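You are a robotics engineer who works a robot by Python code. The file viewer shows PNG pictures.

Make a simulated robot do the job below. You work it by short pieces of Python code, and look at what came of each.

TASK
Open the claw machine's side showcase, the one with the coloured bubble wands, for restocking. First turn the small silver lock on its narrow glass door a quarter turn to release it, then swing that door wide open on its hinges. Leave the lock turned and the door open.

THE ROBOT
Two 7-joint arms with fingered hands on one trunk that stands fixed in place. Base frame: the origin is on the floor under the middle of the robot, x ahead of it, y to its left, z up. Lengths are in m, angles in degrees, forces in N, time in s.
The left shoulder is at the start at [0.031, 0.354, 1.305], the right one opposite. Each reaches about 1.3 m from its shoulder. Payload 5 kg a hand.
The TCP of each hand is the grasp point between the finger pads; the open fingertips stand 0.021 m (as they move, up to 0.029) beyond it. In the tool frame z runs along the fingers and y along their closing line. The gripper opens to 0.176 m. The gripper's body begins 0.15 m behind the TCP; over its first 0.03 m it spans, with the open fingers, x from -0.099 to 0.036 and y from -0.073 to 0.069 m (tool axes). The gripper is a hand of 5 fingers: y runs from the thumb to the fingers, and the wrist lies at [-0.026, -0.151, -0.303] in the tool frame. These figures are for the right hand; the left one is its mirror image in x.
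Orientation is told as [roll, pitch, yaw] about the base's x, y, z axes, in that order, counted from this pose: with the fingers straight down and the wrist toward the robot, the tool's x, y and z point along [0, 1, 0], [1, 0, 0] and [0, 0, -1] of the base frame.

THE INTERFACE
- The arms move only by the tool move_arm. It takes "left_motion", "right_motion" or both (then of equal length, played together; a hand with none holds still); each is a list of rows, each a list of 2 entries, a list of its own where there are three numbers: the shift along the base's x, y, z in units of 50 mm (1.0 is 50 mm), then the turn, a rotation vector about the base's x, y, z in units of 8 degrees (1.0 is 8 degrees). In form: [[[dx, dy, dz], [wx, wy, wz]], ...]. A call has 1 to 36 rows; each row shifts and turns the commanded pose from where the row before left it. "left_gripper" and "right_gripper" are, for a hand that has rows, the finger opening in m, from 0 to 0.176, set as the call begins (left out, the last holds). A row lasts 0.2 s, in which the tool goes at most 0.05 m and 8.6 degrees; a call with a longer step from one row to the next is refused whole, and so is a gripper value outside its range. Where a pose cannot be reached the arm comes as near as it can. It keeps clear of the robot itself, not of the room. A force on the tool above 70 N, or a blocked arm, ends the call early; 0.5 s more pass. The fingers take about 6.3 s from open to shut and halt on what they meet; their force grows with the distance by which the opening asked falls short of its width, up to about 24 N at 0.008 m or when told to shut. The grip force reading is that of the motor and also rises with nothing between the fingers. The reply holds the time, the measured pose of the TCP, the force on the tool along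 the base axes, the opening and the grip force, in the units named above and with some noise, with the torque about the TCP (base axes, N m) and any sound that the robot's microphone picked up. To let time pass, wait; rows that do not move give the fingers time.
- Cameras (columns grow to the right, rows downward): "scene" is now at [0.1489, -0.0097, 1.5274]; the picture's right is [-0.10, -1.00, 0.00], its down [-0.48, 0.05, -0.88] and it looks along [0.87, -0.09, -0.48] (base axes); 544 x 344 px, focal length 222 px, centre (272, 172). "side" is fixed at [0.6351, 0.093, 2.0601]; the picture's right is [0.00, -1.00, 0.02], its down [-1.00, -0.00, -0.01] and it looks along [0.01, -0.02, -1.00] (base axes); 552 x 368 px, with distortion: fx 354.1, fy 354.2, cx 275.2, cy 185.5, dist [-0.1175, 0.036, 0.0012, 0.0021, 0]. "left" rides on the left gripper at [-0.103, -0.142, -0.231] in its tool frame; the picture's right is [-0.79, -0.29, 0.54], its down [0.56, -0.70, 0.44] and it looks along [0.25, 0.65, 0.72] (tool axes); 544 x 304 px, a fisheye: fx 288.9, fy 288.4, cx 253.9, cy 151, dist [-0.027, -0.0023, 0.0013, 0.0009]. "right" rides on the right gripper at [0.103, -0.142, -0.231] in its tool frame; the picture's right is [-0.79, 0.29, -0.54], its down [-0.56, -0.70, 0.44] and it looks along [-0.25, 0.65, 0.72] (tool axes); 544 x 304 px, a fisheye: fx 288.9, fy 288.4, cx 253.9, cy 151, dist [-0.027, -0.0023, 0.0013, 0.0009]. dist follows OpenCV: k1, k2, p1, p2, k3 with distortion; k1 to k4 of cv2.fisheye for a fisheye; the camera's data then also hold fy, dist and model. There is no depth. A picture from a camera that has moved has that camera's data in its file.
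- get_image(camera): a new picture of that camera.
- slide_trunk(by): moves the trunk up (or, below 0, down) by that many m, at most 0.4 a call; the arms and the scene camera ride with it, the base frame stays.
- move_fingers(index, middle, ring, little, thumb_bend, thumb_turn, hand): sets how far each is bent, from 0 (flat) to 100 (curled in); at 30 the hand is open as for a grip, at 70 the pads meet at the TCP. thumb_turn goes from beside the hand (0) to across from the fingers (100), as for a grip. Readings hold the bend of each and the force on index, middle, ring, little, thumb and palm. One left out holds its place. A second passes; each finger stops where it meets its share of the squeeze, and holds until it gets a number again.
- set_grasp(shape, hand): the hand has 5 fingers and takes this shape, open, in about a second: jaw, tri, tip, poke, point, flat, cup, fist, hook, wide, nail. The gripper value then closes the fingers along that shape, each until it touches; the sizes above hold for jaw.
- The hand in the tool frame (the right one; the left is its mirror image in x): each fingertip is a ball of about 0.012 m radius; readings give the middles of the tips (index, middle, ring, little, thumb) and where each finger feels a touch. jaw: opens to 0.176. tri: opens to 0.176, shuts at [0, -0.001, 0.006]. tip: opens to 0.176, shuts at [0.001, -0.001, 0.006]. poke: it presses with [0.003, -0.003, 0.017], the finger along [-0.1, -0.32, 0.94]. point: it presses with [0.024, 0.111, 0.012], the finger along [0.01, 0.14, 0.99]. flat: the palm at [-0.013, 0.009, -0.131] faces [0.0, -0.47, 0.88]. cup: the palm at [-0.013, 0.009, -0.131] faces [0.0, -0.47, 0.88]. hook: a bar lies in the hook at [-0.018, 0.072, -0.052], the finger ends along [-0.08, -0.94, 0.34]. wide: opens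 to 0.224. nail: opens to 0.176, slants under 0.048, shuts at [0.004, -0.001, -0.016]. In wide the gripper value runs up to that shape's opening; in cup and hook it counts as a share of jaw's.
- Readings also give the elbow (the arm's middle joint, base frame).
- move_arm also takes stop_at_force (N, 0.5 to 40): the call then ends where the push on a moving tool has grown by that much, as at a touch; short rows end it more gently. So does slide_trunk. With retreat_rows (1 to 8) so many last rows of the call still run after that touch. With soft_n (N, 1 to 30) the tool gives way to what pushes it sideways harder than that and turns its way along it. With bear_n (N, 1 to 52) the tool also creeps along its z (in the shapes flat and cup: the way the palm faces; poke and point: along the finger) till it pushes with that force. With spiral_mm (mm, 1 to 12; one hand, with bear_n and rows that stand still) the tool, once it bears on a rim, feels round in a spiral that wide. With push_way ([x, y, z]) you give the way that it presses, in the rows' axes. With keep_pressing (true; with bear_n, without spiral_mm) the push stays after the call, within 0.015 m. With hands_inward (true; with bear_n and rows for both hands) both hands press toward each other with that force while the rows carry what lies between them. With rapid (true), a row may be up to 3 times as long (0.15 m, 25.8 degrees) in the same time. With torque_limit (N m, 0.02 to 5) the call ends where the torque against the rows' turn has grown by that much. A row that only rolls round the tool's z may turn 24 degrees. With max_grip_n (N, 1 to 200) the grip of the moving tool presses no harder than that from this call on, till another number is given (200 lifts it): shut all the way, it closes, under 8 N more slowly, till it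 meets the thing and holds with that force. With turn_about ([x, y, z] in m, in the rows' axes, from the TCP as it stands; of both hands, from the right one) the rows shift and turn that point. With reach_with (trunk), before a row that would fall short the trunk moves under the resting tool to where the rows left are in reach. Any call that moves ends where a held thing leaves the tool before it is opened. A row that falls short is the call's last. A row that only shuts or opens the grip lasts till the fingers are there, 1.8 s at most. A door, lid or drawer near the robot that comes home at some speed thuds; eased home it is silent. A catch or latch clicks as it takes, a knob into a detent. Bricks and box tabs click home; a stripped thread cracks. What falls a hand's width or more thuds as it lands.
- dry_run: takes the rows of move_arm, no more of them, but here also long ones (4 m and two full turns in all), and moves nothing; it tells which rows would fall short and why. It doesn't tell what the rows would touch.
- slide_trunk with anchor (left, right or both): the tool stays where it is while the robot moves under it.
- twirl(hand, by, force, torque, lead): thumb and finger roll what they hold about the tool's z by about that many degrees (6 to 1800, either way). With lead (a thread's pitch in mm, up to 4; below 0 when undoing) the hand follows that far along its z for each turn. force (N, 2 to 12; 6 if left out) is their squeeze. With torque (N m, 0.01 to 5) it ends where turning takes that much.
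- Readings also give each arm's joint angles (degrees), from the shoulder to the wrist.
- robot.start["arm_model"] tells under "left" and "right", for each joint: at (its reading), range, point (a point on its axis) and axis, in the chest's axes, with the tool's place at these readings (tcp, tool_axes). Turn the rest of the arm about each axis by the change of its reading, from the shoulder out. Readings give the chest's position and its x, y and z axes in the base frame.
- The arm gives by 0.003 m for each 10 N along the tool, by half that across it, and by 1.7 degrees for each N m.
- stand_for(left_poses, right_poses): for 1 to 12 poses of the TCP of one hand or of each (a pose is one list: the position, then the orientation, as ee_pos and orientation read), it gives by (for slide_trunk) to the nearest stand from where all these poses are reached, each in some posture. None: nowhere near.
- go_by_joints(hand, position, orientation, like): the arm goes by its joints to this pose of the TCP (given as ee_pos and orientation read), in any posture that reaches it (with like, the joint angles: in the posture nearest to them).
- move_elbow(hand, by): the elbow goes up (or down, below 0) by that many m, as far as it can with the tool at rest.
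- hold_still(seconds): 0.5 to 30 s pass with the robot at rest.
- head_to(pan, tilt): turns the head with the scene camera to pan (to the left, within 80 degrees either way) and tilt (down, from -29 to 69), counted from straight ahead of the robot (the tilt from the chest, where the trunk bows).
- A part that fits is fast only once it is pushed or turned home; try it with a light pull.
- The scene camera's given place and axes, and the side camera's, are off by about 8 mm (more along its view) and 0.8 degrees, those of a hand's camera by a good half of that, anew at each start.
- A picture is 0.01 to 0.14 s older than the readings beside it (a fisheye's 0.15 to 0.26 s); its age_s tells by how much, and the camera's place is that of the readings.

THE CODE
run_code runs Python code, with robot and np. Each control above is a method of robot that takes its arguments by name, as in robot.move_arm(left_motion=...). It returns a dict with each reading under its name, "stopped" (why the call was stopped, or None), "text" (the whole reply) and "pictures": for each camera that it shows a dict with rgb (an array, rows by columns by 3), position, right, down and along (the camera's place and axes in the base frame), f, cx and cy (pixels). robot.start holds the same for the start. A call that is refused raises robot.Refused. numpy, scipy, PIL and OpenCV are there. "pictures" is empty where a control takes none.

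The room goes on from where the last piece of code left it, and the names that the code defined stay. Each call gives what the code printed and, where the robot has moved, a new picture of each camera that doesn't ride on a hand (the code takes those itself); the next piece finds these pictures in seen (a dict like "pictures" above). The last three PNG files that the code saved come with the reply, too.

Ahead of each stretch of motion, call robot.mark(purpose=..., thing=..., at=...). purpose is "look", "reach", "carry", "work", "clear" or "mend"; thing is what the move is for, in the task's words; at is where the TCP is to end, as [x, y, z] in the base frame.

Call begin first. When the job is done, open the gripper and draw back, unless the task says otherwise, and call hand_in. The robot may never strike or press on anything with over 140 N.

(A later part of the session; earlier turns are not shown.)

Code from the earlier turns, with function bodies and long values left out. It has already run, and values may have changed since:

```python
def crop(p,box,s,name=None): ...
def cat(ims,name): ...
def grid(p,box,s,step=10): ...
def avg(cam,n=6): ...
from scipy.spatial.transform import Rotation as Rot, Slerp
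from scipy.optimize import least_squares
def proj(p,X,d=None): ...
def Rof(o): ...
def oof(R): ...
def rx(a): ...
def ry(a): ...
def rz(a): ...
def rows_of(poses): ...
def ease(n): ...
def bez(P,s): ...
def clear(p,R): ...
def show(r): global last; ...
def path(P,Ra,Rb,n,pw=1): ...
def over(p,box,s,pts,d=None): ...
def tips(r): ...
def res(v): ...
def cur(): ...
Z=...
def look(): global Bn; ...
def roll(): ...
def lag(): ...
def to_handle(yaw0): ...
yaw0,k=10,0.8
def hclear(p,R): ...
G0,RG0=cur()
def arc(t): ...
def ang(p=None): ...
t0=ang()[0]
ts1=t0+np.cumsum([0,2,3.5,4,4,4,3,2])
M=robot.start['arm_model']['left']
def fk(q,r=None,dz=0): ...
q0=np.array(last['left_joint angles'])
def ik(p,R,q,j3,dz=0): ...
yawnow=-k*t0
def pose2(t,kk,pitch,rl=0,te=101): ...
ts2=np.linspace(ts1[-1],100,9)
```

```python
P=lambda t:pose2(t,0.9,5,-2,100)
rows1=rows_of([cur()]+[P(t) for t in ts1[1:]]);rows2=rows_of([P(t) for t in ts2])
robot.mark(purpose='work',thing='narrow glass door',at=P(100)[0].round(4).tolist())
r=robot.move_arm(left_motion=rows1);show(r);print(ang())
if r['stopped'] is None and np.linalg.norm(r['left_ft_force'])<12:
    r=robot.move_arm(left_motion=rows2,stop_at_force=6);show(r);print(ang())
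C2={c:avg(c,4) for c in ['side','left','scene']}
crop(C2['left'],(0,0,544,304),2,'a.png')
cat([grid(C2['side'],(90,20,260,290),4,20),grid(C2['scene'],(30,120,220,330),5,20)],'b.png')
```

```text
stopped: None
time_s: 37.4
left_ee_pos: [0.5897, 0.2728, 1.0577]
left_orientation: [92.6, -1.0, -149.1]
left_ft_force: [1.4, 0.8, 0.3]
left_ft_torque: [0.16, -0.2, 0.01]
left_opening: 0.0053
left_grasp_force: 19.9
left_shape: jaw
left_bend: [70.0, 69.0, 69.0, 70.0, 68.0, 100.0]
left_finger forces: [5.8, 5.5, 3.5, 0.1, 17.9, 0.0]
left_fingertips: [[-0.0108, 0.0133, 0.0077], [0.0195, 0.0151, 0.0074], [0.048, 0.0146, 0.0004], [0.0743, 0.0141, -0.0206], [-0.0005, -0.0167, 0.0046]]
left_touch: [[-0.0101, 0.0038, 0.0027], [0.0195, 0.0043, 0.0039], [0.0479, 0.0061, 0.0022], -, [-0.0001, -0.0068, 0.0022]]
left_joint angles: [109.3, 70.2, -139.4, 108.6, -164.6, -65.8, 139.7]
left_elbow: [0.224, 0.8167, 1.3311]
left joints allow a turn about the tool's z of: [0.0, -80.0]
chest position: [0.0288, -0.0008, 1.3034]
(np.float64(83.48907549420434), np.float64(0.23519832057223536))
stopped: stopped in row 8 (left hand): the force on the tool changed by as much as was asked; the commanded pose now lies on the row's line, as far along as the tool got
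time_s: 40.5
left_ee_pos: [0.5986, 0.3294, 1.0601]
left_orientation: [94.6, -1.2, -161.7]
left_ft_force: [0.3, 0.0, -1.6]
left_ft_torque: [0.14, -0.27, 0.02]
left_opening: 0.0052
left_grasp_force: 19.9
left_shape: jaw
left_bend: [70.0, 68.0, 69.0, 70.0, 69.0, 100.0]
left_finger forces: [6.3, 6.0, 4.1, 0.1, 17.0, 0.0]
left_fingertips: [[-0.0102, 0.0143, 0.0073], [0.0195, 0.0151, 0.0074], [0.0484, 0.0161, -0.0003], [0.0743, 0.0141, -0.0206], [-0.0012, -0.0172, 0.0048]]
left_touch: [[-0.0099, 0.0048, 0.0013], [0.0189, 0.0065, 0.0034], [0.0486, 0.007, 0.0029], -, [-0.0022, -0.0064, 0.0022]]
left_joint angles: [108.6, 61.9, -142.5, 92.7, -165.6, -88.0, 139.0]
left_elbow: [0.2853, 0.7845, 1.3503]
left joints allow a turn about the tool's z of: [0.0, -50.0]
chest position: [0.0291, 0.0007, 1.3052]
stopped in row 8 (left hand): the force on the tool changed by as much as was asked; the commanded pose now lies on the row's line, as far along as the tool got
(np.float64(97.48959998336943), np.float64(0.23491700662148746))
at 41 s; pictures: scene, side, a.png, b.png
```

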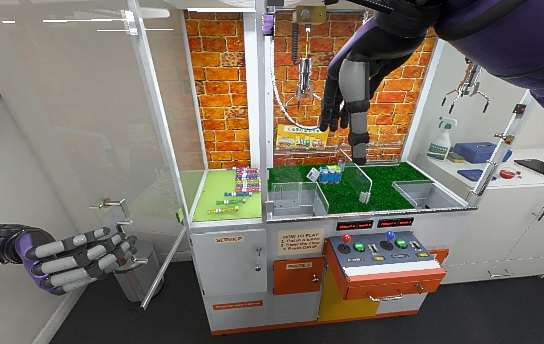

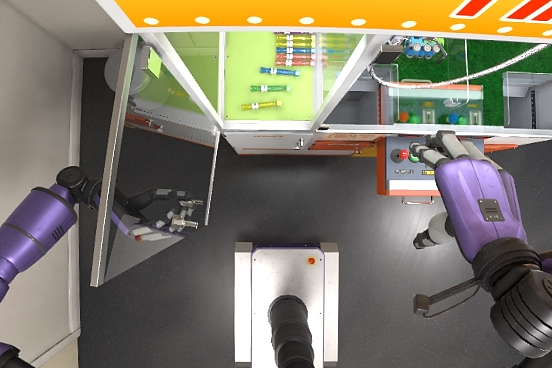

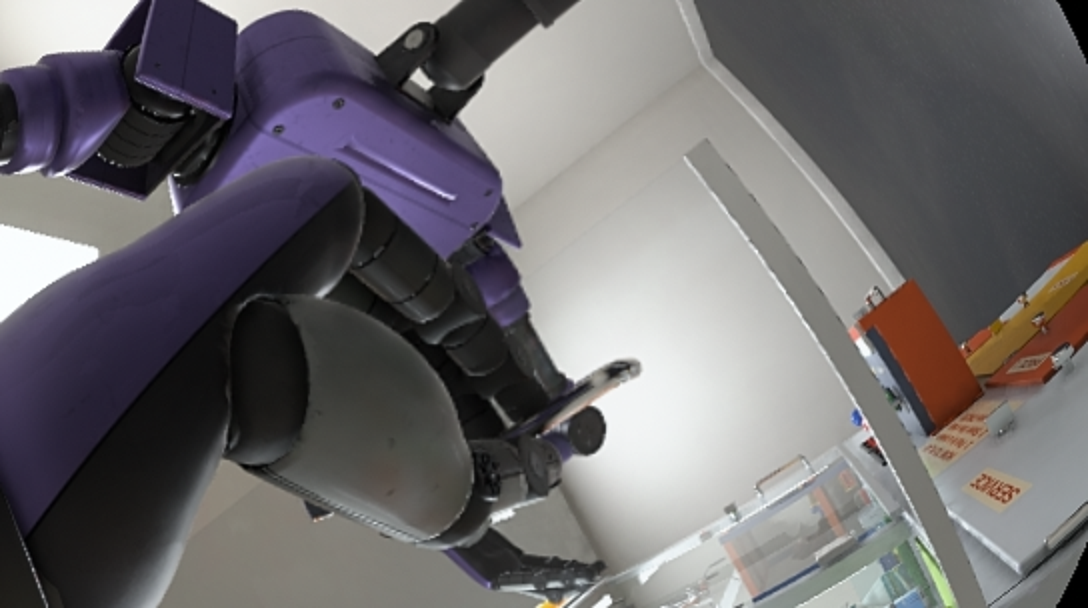

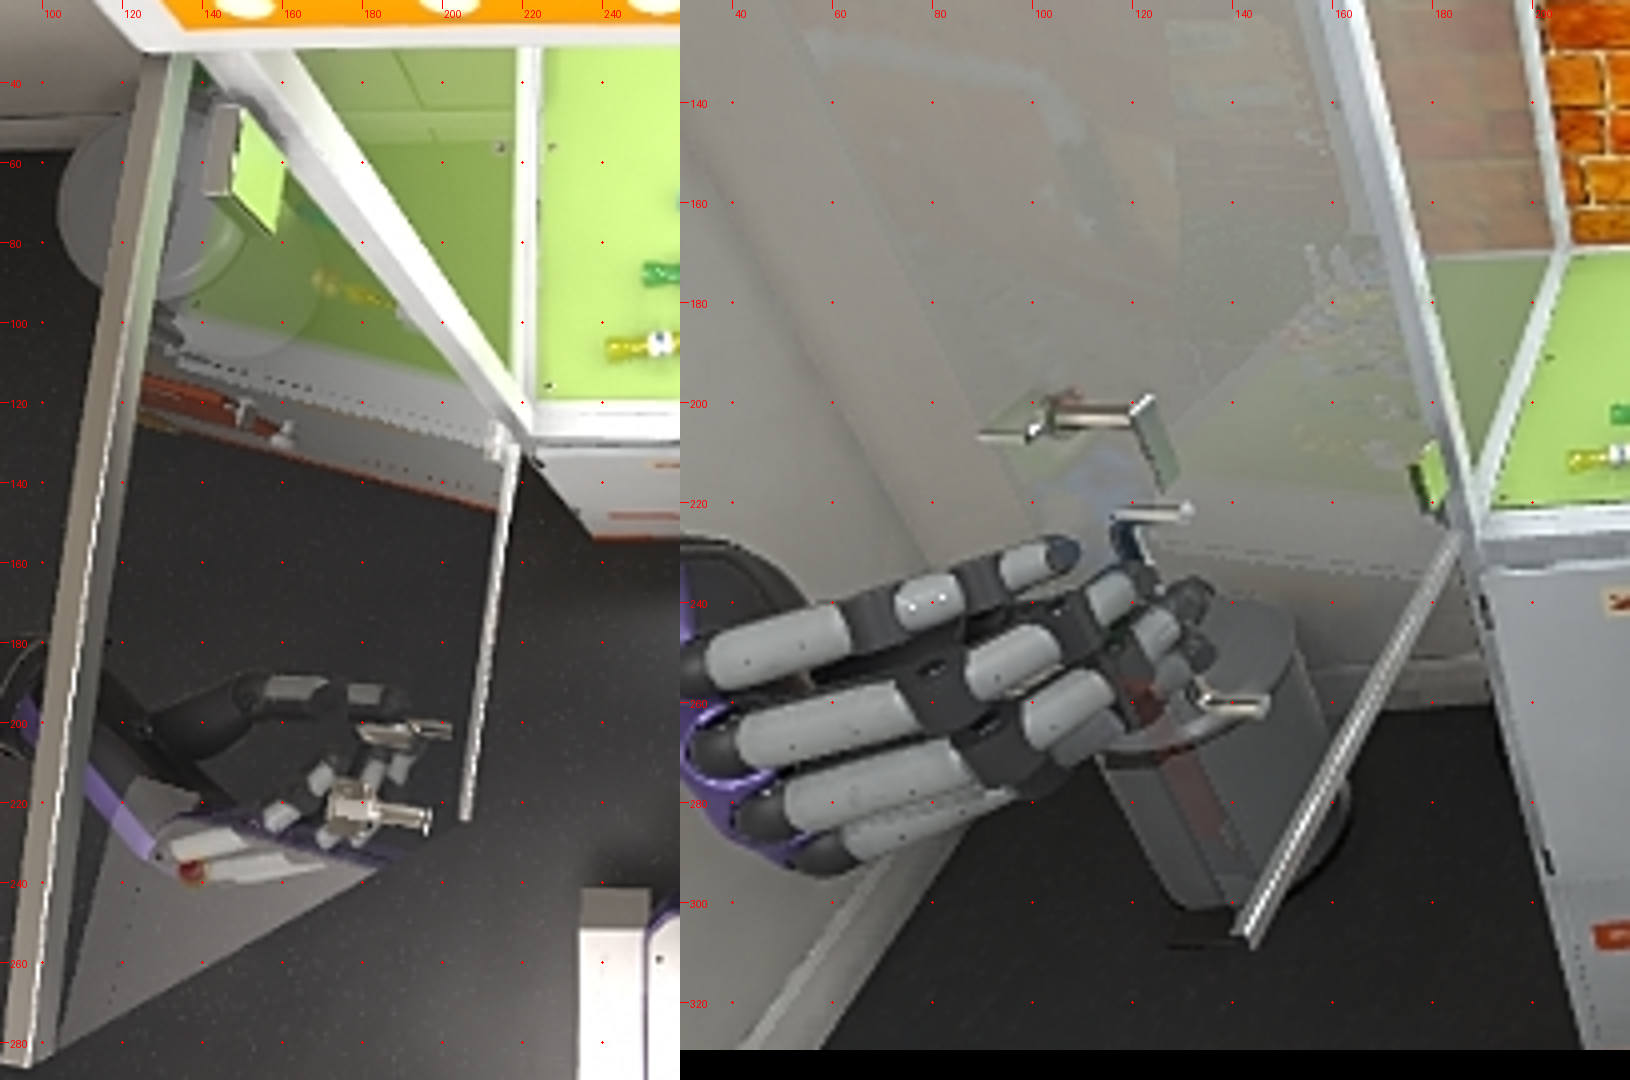

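```python
p,R=cur()
e=p-np.r_[R[:2,2],0]*0.12
ret=rows_of(path([p,e],R,R@ry(6),8))
d=robot.dry_run(left_motion=ret)['text'].split('\n')[0];print(d,e)
if d.startswith('every'):
    robot.mark(purpose='clear',thing='narrow glass door',at=e.round(4).tolist())
    r=robot.move_arm(left_motion=[Z],left_gripper=0.022);show(r)
    r=robot.move_arm(left_motion=ret,left_gripper=0.065);show(r)
    C3={c:avg(c,4) for c in ['side','left','scene']}
    crop(C3['left'],(0,0,544,304),2,'a.png')
    cat([grid(C3['side'],(90,20,260,290),4,20),grid(C3['scene'],(30,120,220,330),5,20)],'b.png')
```

```text
left hand would fall short: row 7 (row 7: joint 3, 5 at its end (1 is at the shoulder); short by 0.008 m and 0.0 degrees; another posture of the arm reaches the last pose; with reach_with the robot looks for a place from which the rows are in reach) [0.5609 0.4429 1.0601]
at 41 s; pictures: scene, side
```

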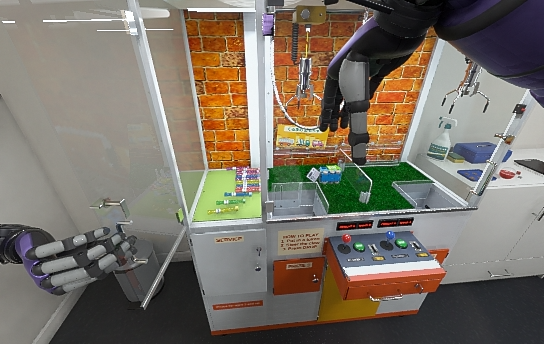

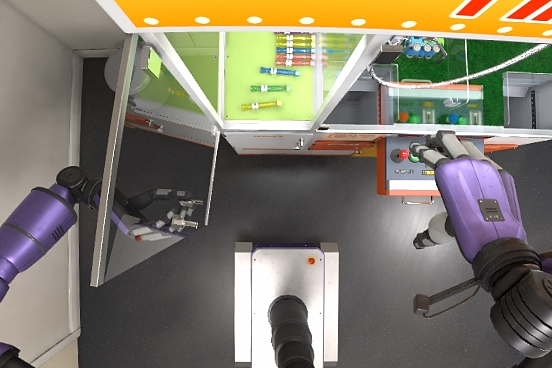

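```python
e=p-R[:,2]*0.12
for pi in (8,11,14):
    ret=rows_of(path([p,e],R,R@ry(pi)@rz(-2),8))
    d=robot.dry_run(left_motion=ret)['text'].split('\n')[0];print(pi,d,e)
    if d.startswith('every'): break
if d.startswith('every'):
    robot.mark(purpose='clear',thing='narrow glass door',at=e.round(4).tolist())
    r=robot.move_arm(left_motion=[Z],left_gripper=0.022);show(r)
    r=robot.move_arm(left_motion=ret,left_gripper=0.065);show(r)
    C3={c:avg(c,4) for c in ['side','left','scene']}
    crop(C3['left'],(0,0,544,304),2,'a.png')
    cat([grid(C3['side'],(90,20,260,290),4,20),grid(C3['scene'],(30,120,220,330),5,20)],'b.png')
```

```text
8 every row is in reach [0.5609 0.4429 1.0505]
stopped: None
time_s: 41.7
left_ee_pos: [0.5987, 0.3285, 1.0628]
left_orientation: [94.6, -2.1, -162.0]
left_ft_force: [0.1, -0.2, 0.4]
left_mean force: [0.37, -0.15, -3.17]
left_ft_torque: [-0.02, 0.0, 0.0]
left_opening: 0.0225
left_grasp_force: 0.1
left_shape: jaw
left_bend: [65.0, 65.0, 65.0, 65.0, 65.0, 100.0]
left_finger forces: [0.1, 0.1, 0.0, 0.0, 0.0, 0.0]
left_fingertips: [[-0.0117, 0.0228, 0.0072], [0.0192, 0.023, 0.0065], [0.0482, 0.0256, 0.0002], [0.0732, 0.027, -0.021], [-0.0011, -0.0245, 0.005]]
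left_joint angles: [108.5, 61.7, -142.5, 92.5, -165.2, -88.4, 139.6]
left_elbow: [0.2857, 0.7837, 1.349]
left joints allow a turn about the tool's z of: [0.0, -50.0]
chest position: [0.0286, 0.0003, 1.3052]
stopped: None
time_s: 43.8
left_ee_pos: [0.5607, 0.4439, 1.0513]
left_orientation: [102.4, -4.0, -162.5]
left_ft_force: [-0.1, -0.3, -0.2]
left_ft_torque: [0.0, 0.02, -0.01]
left_opening: 0.0651
left_grasp_force: 0.0
left_shape: jaw
left_bend: [56.0, 55.0, 55.0, 55.0, 55.0, 100.0]
left_finger forces: [0.0, 0.0, 0.0, 0.0, 0.0, 0.1]
left_fingertips: [[-0.0104, 0.0432, 0.0069], [0.0187, 0.045, 0.007], [0.0481, 0.046, 0.0004], [0.0737, 0.0486, -0.0207], [-0.0002, -0.0466, 0.0053]]
left_joint angles: [103.1, 66.4, -143.6, 83.7, -165.3, -104.9, 133.6]
left_elbow: [0.2535, 0.8045, 1.3151]
left joints allow a turn about the tool's z of: [0.0, -40.0]
chest position: [0.0294, -0.0001, 1.3037]
at 44 s; pictures: scene, side, a.png, b.png
```

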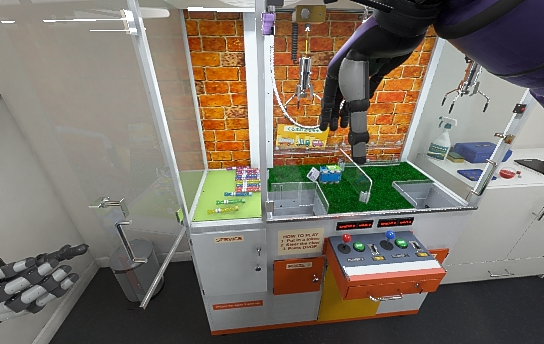

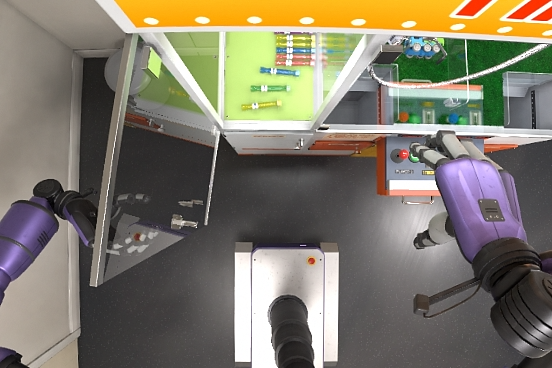

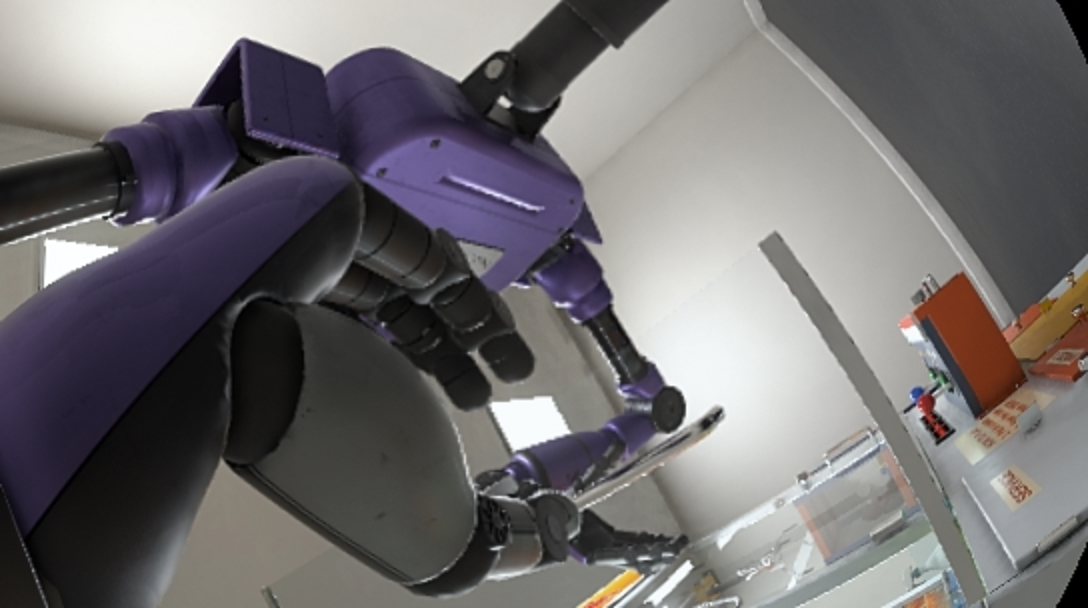

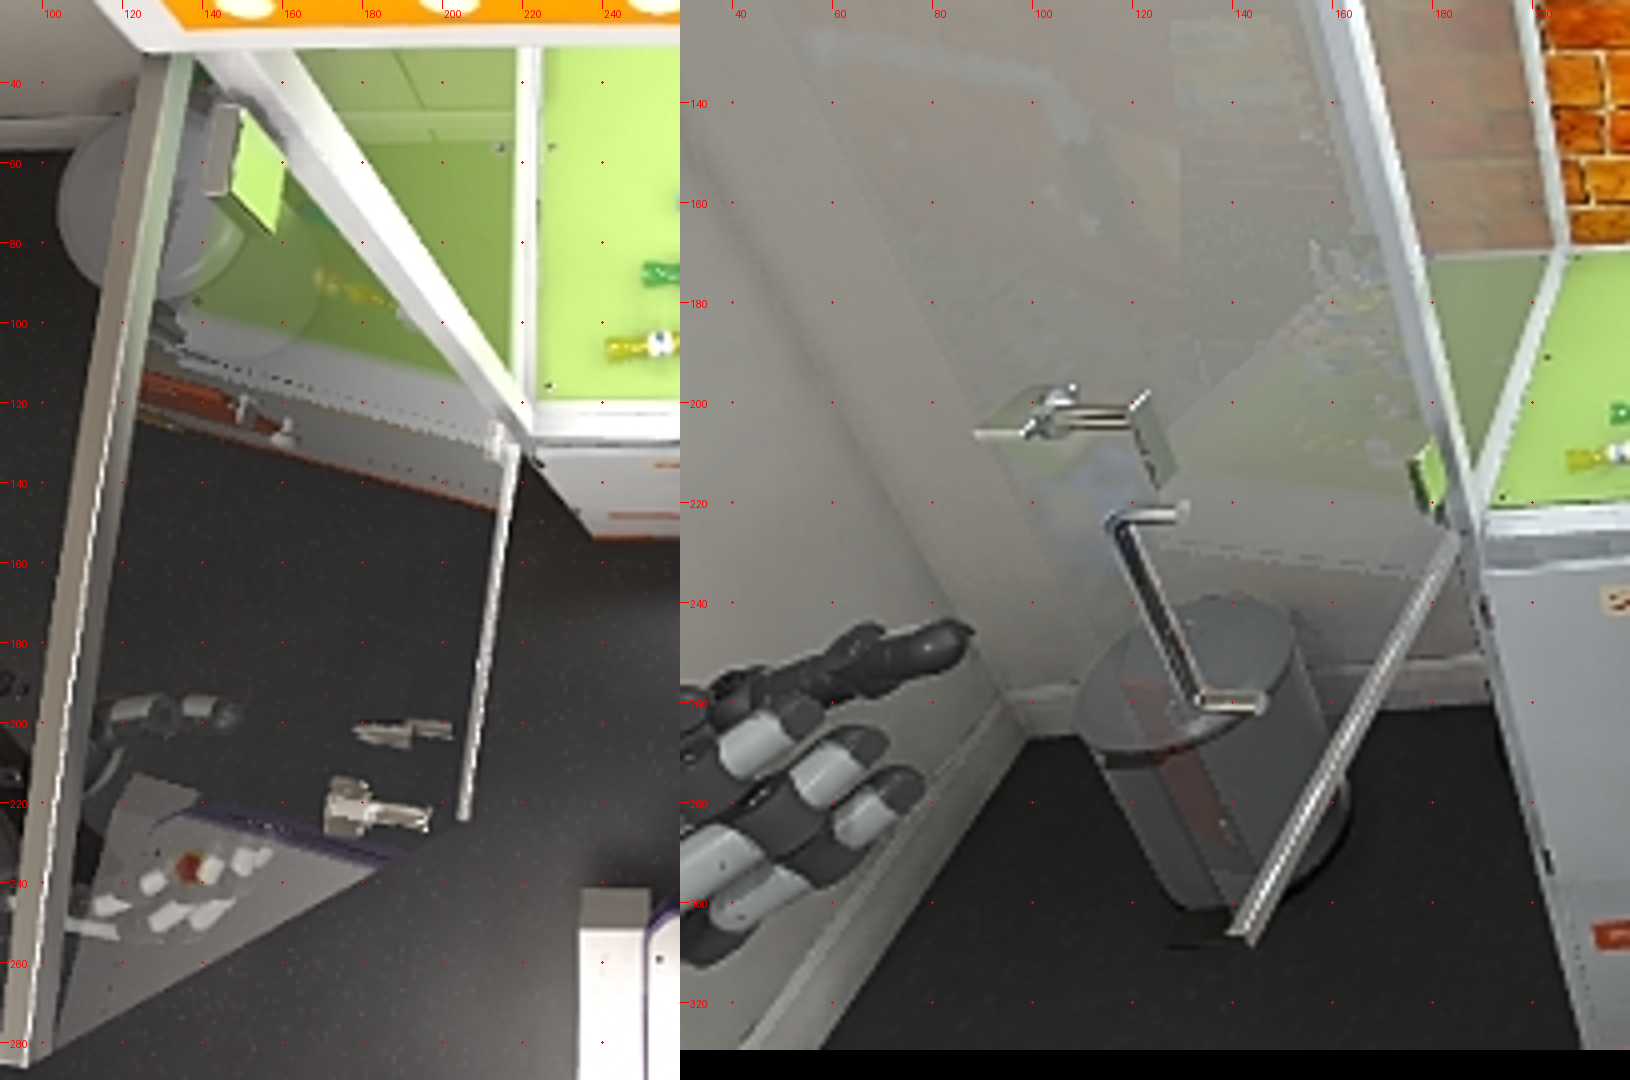

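Request:
hand_in()

```text
Handed in.
```

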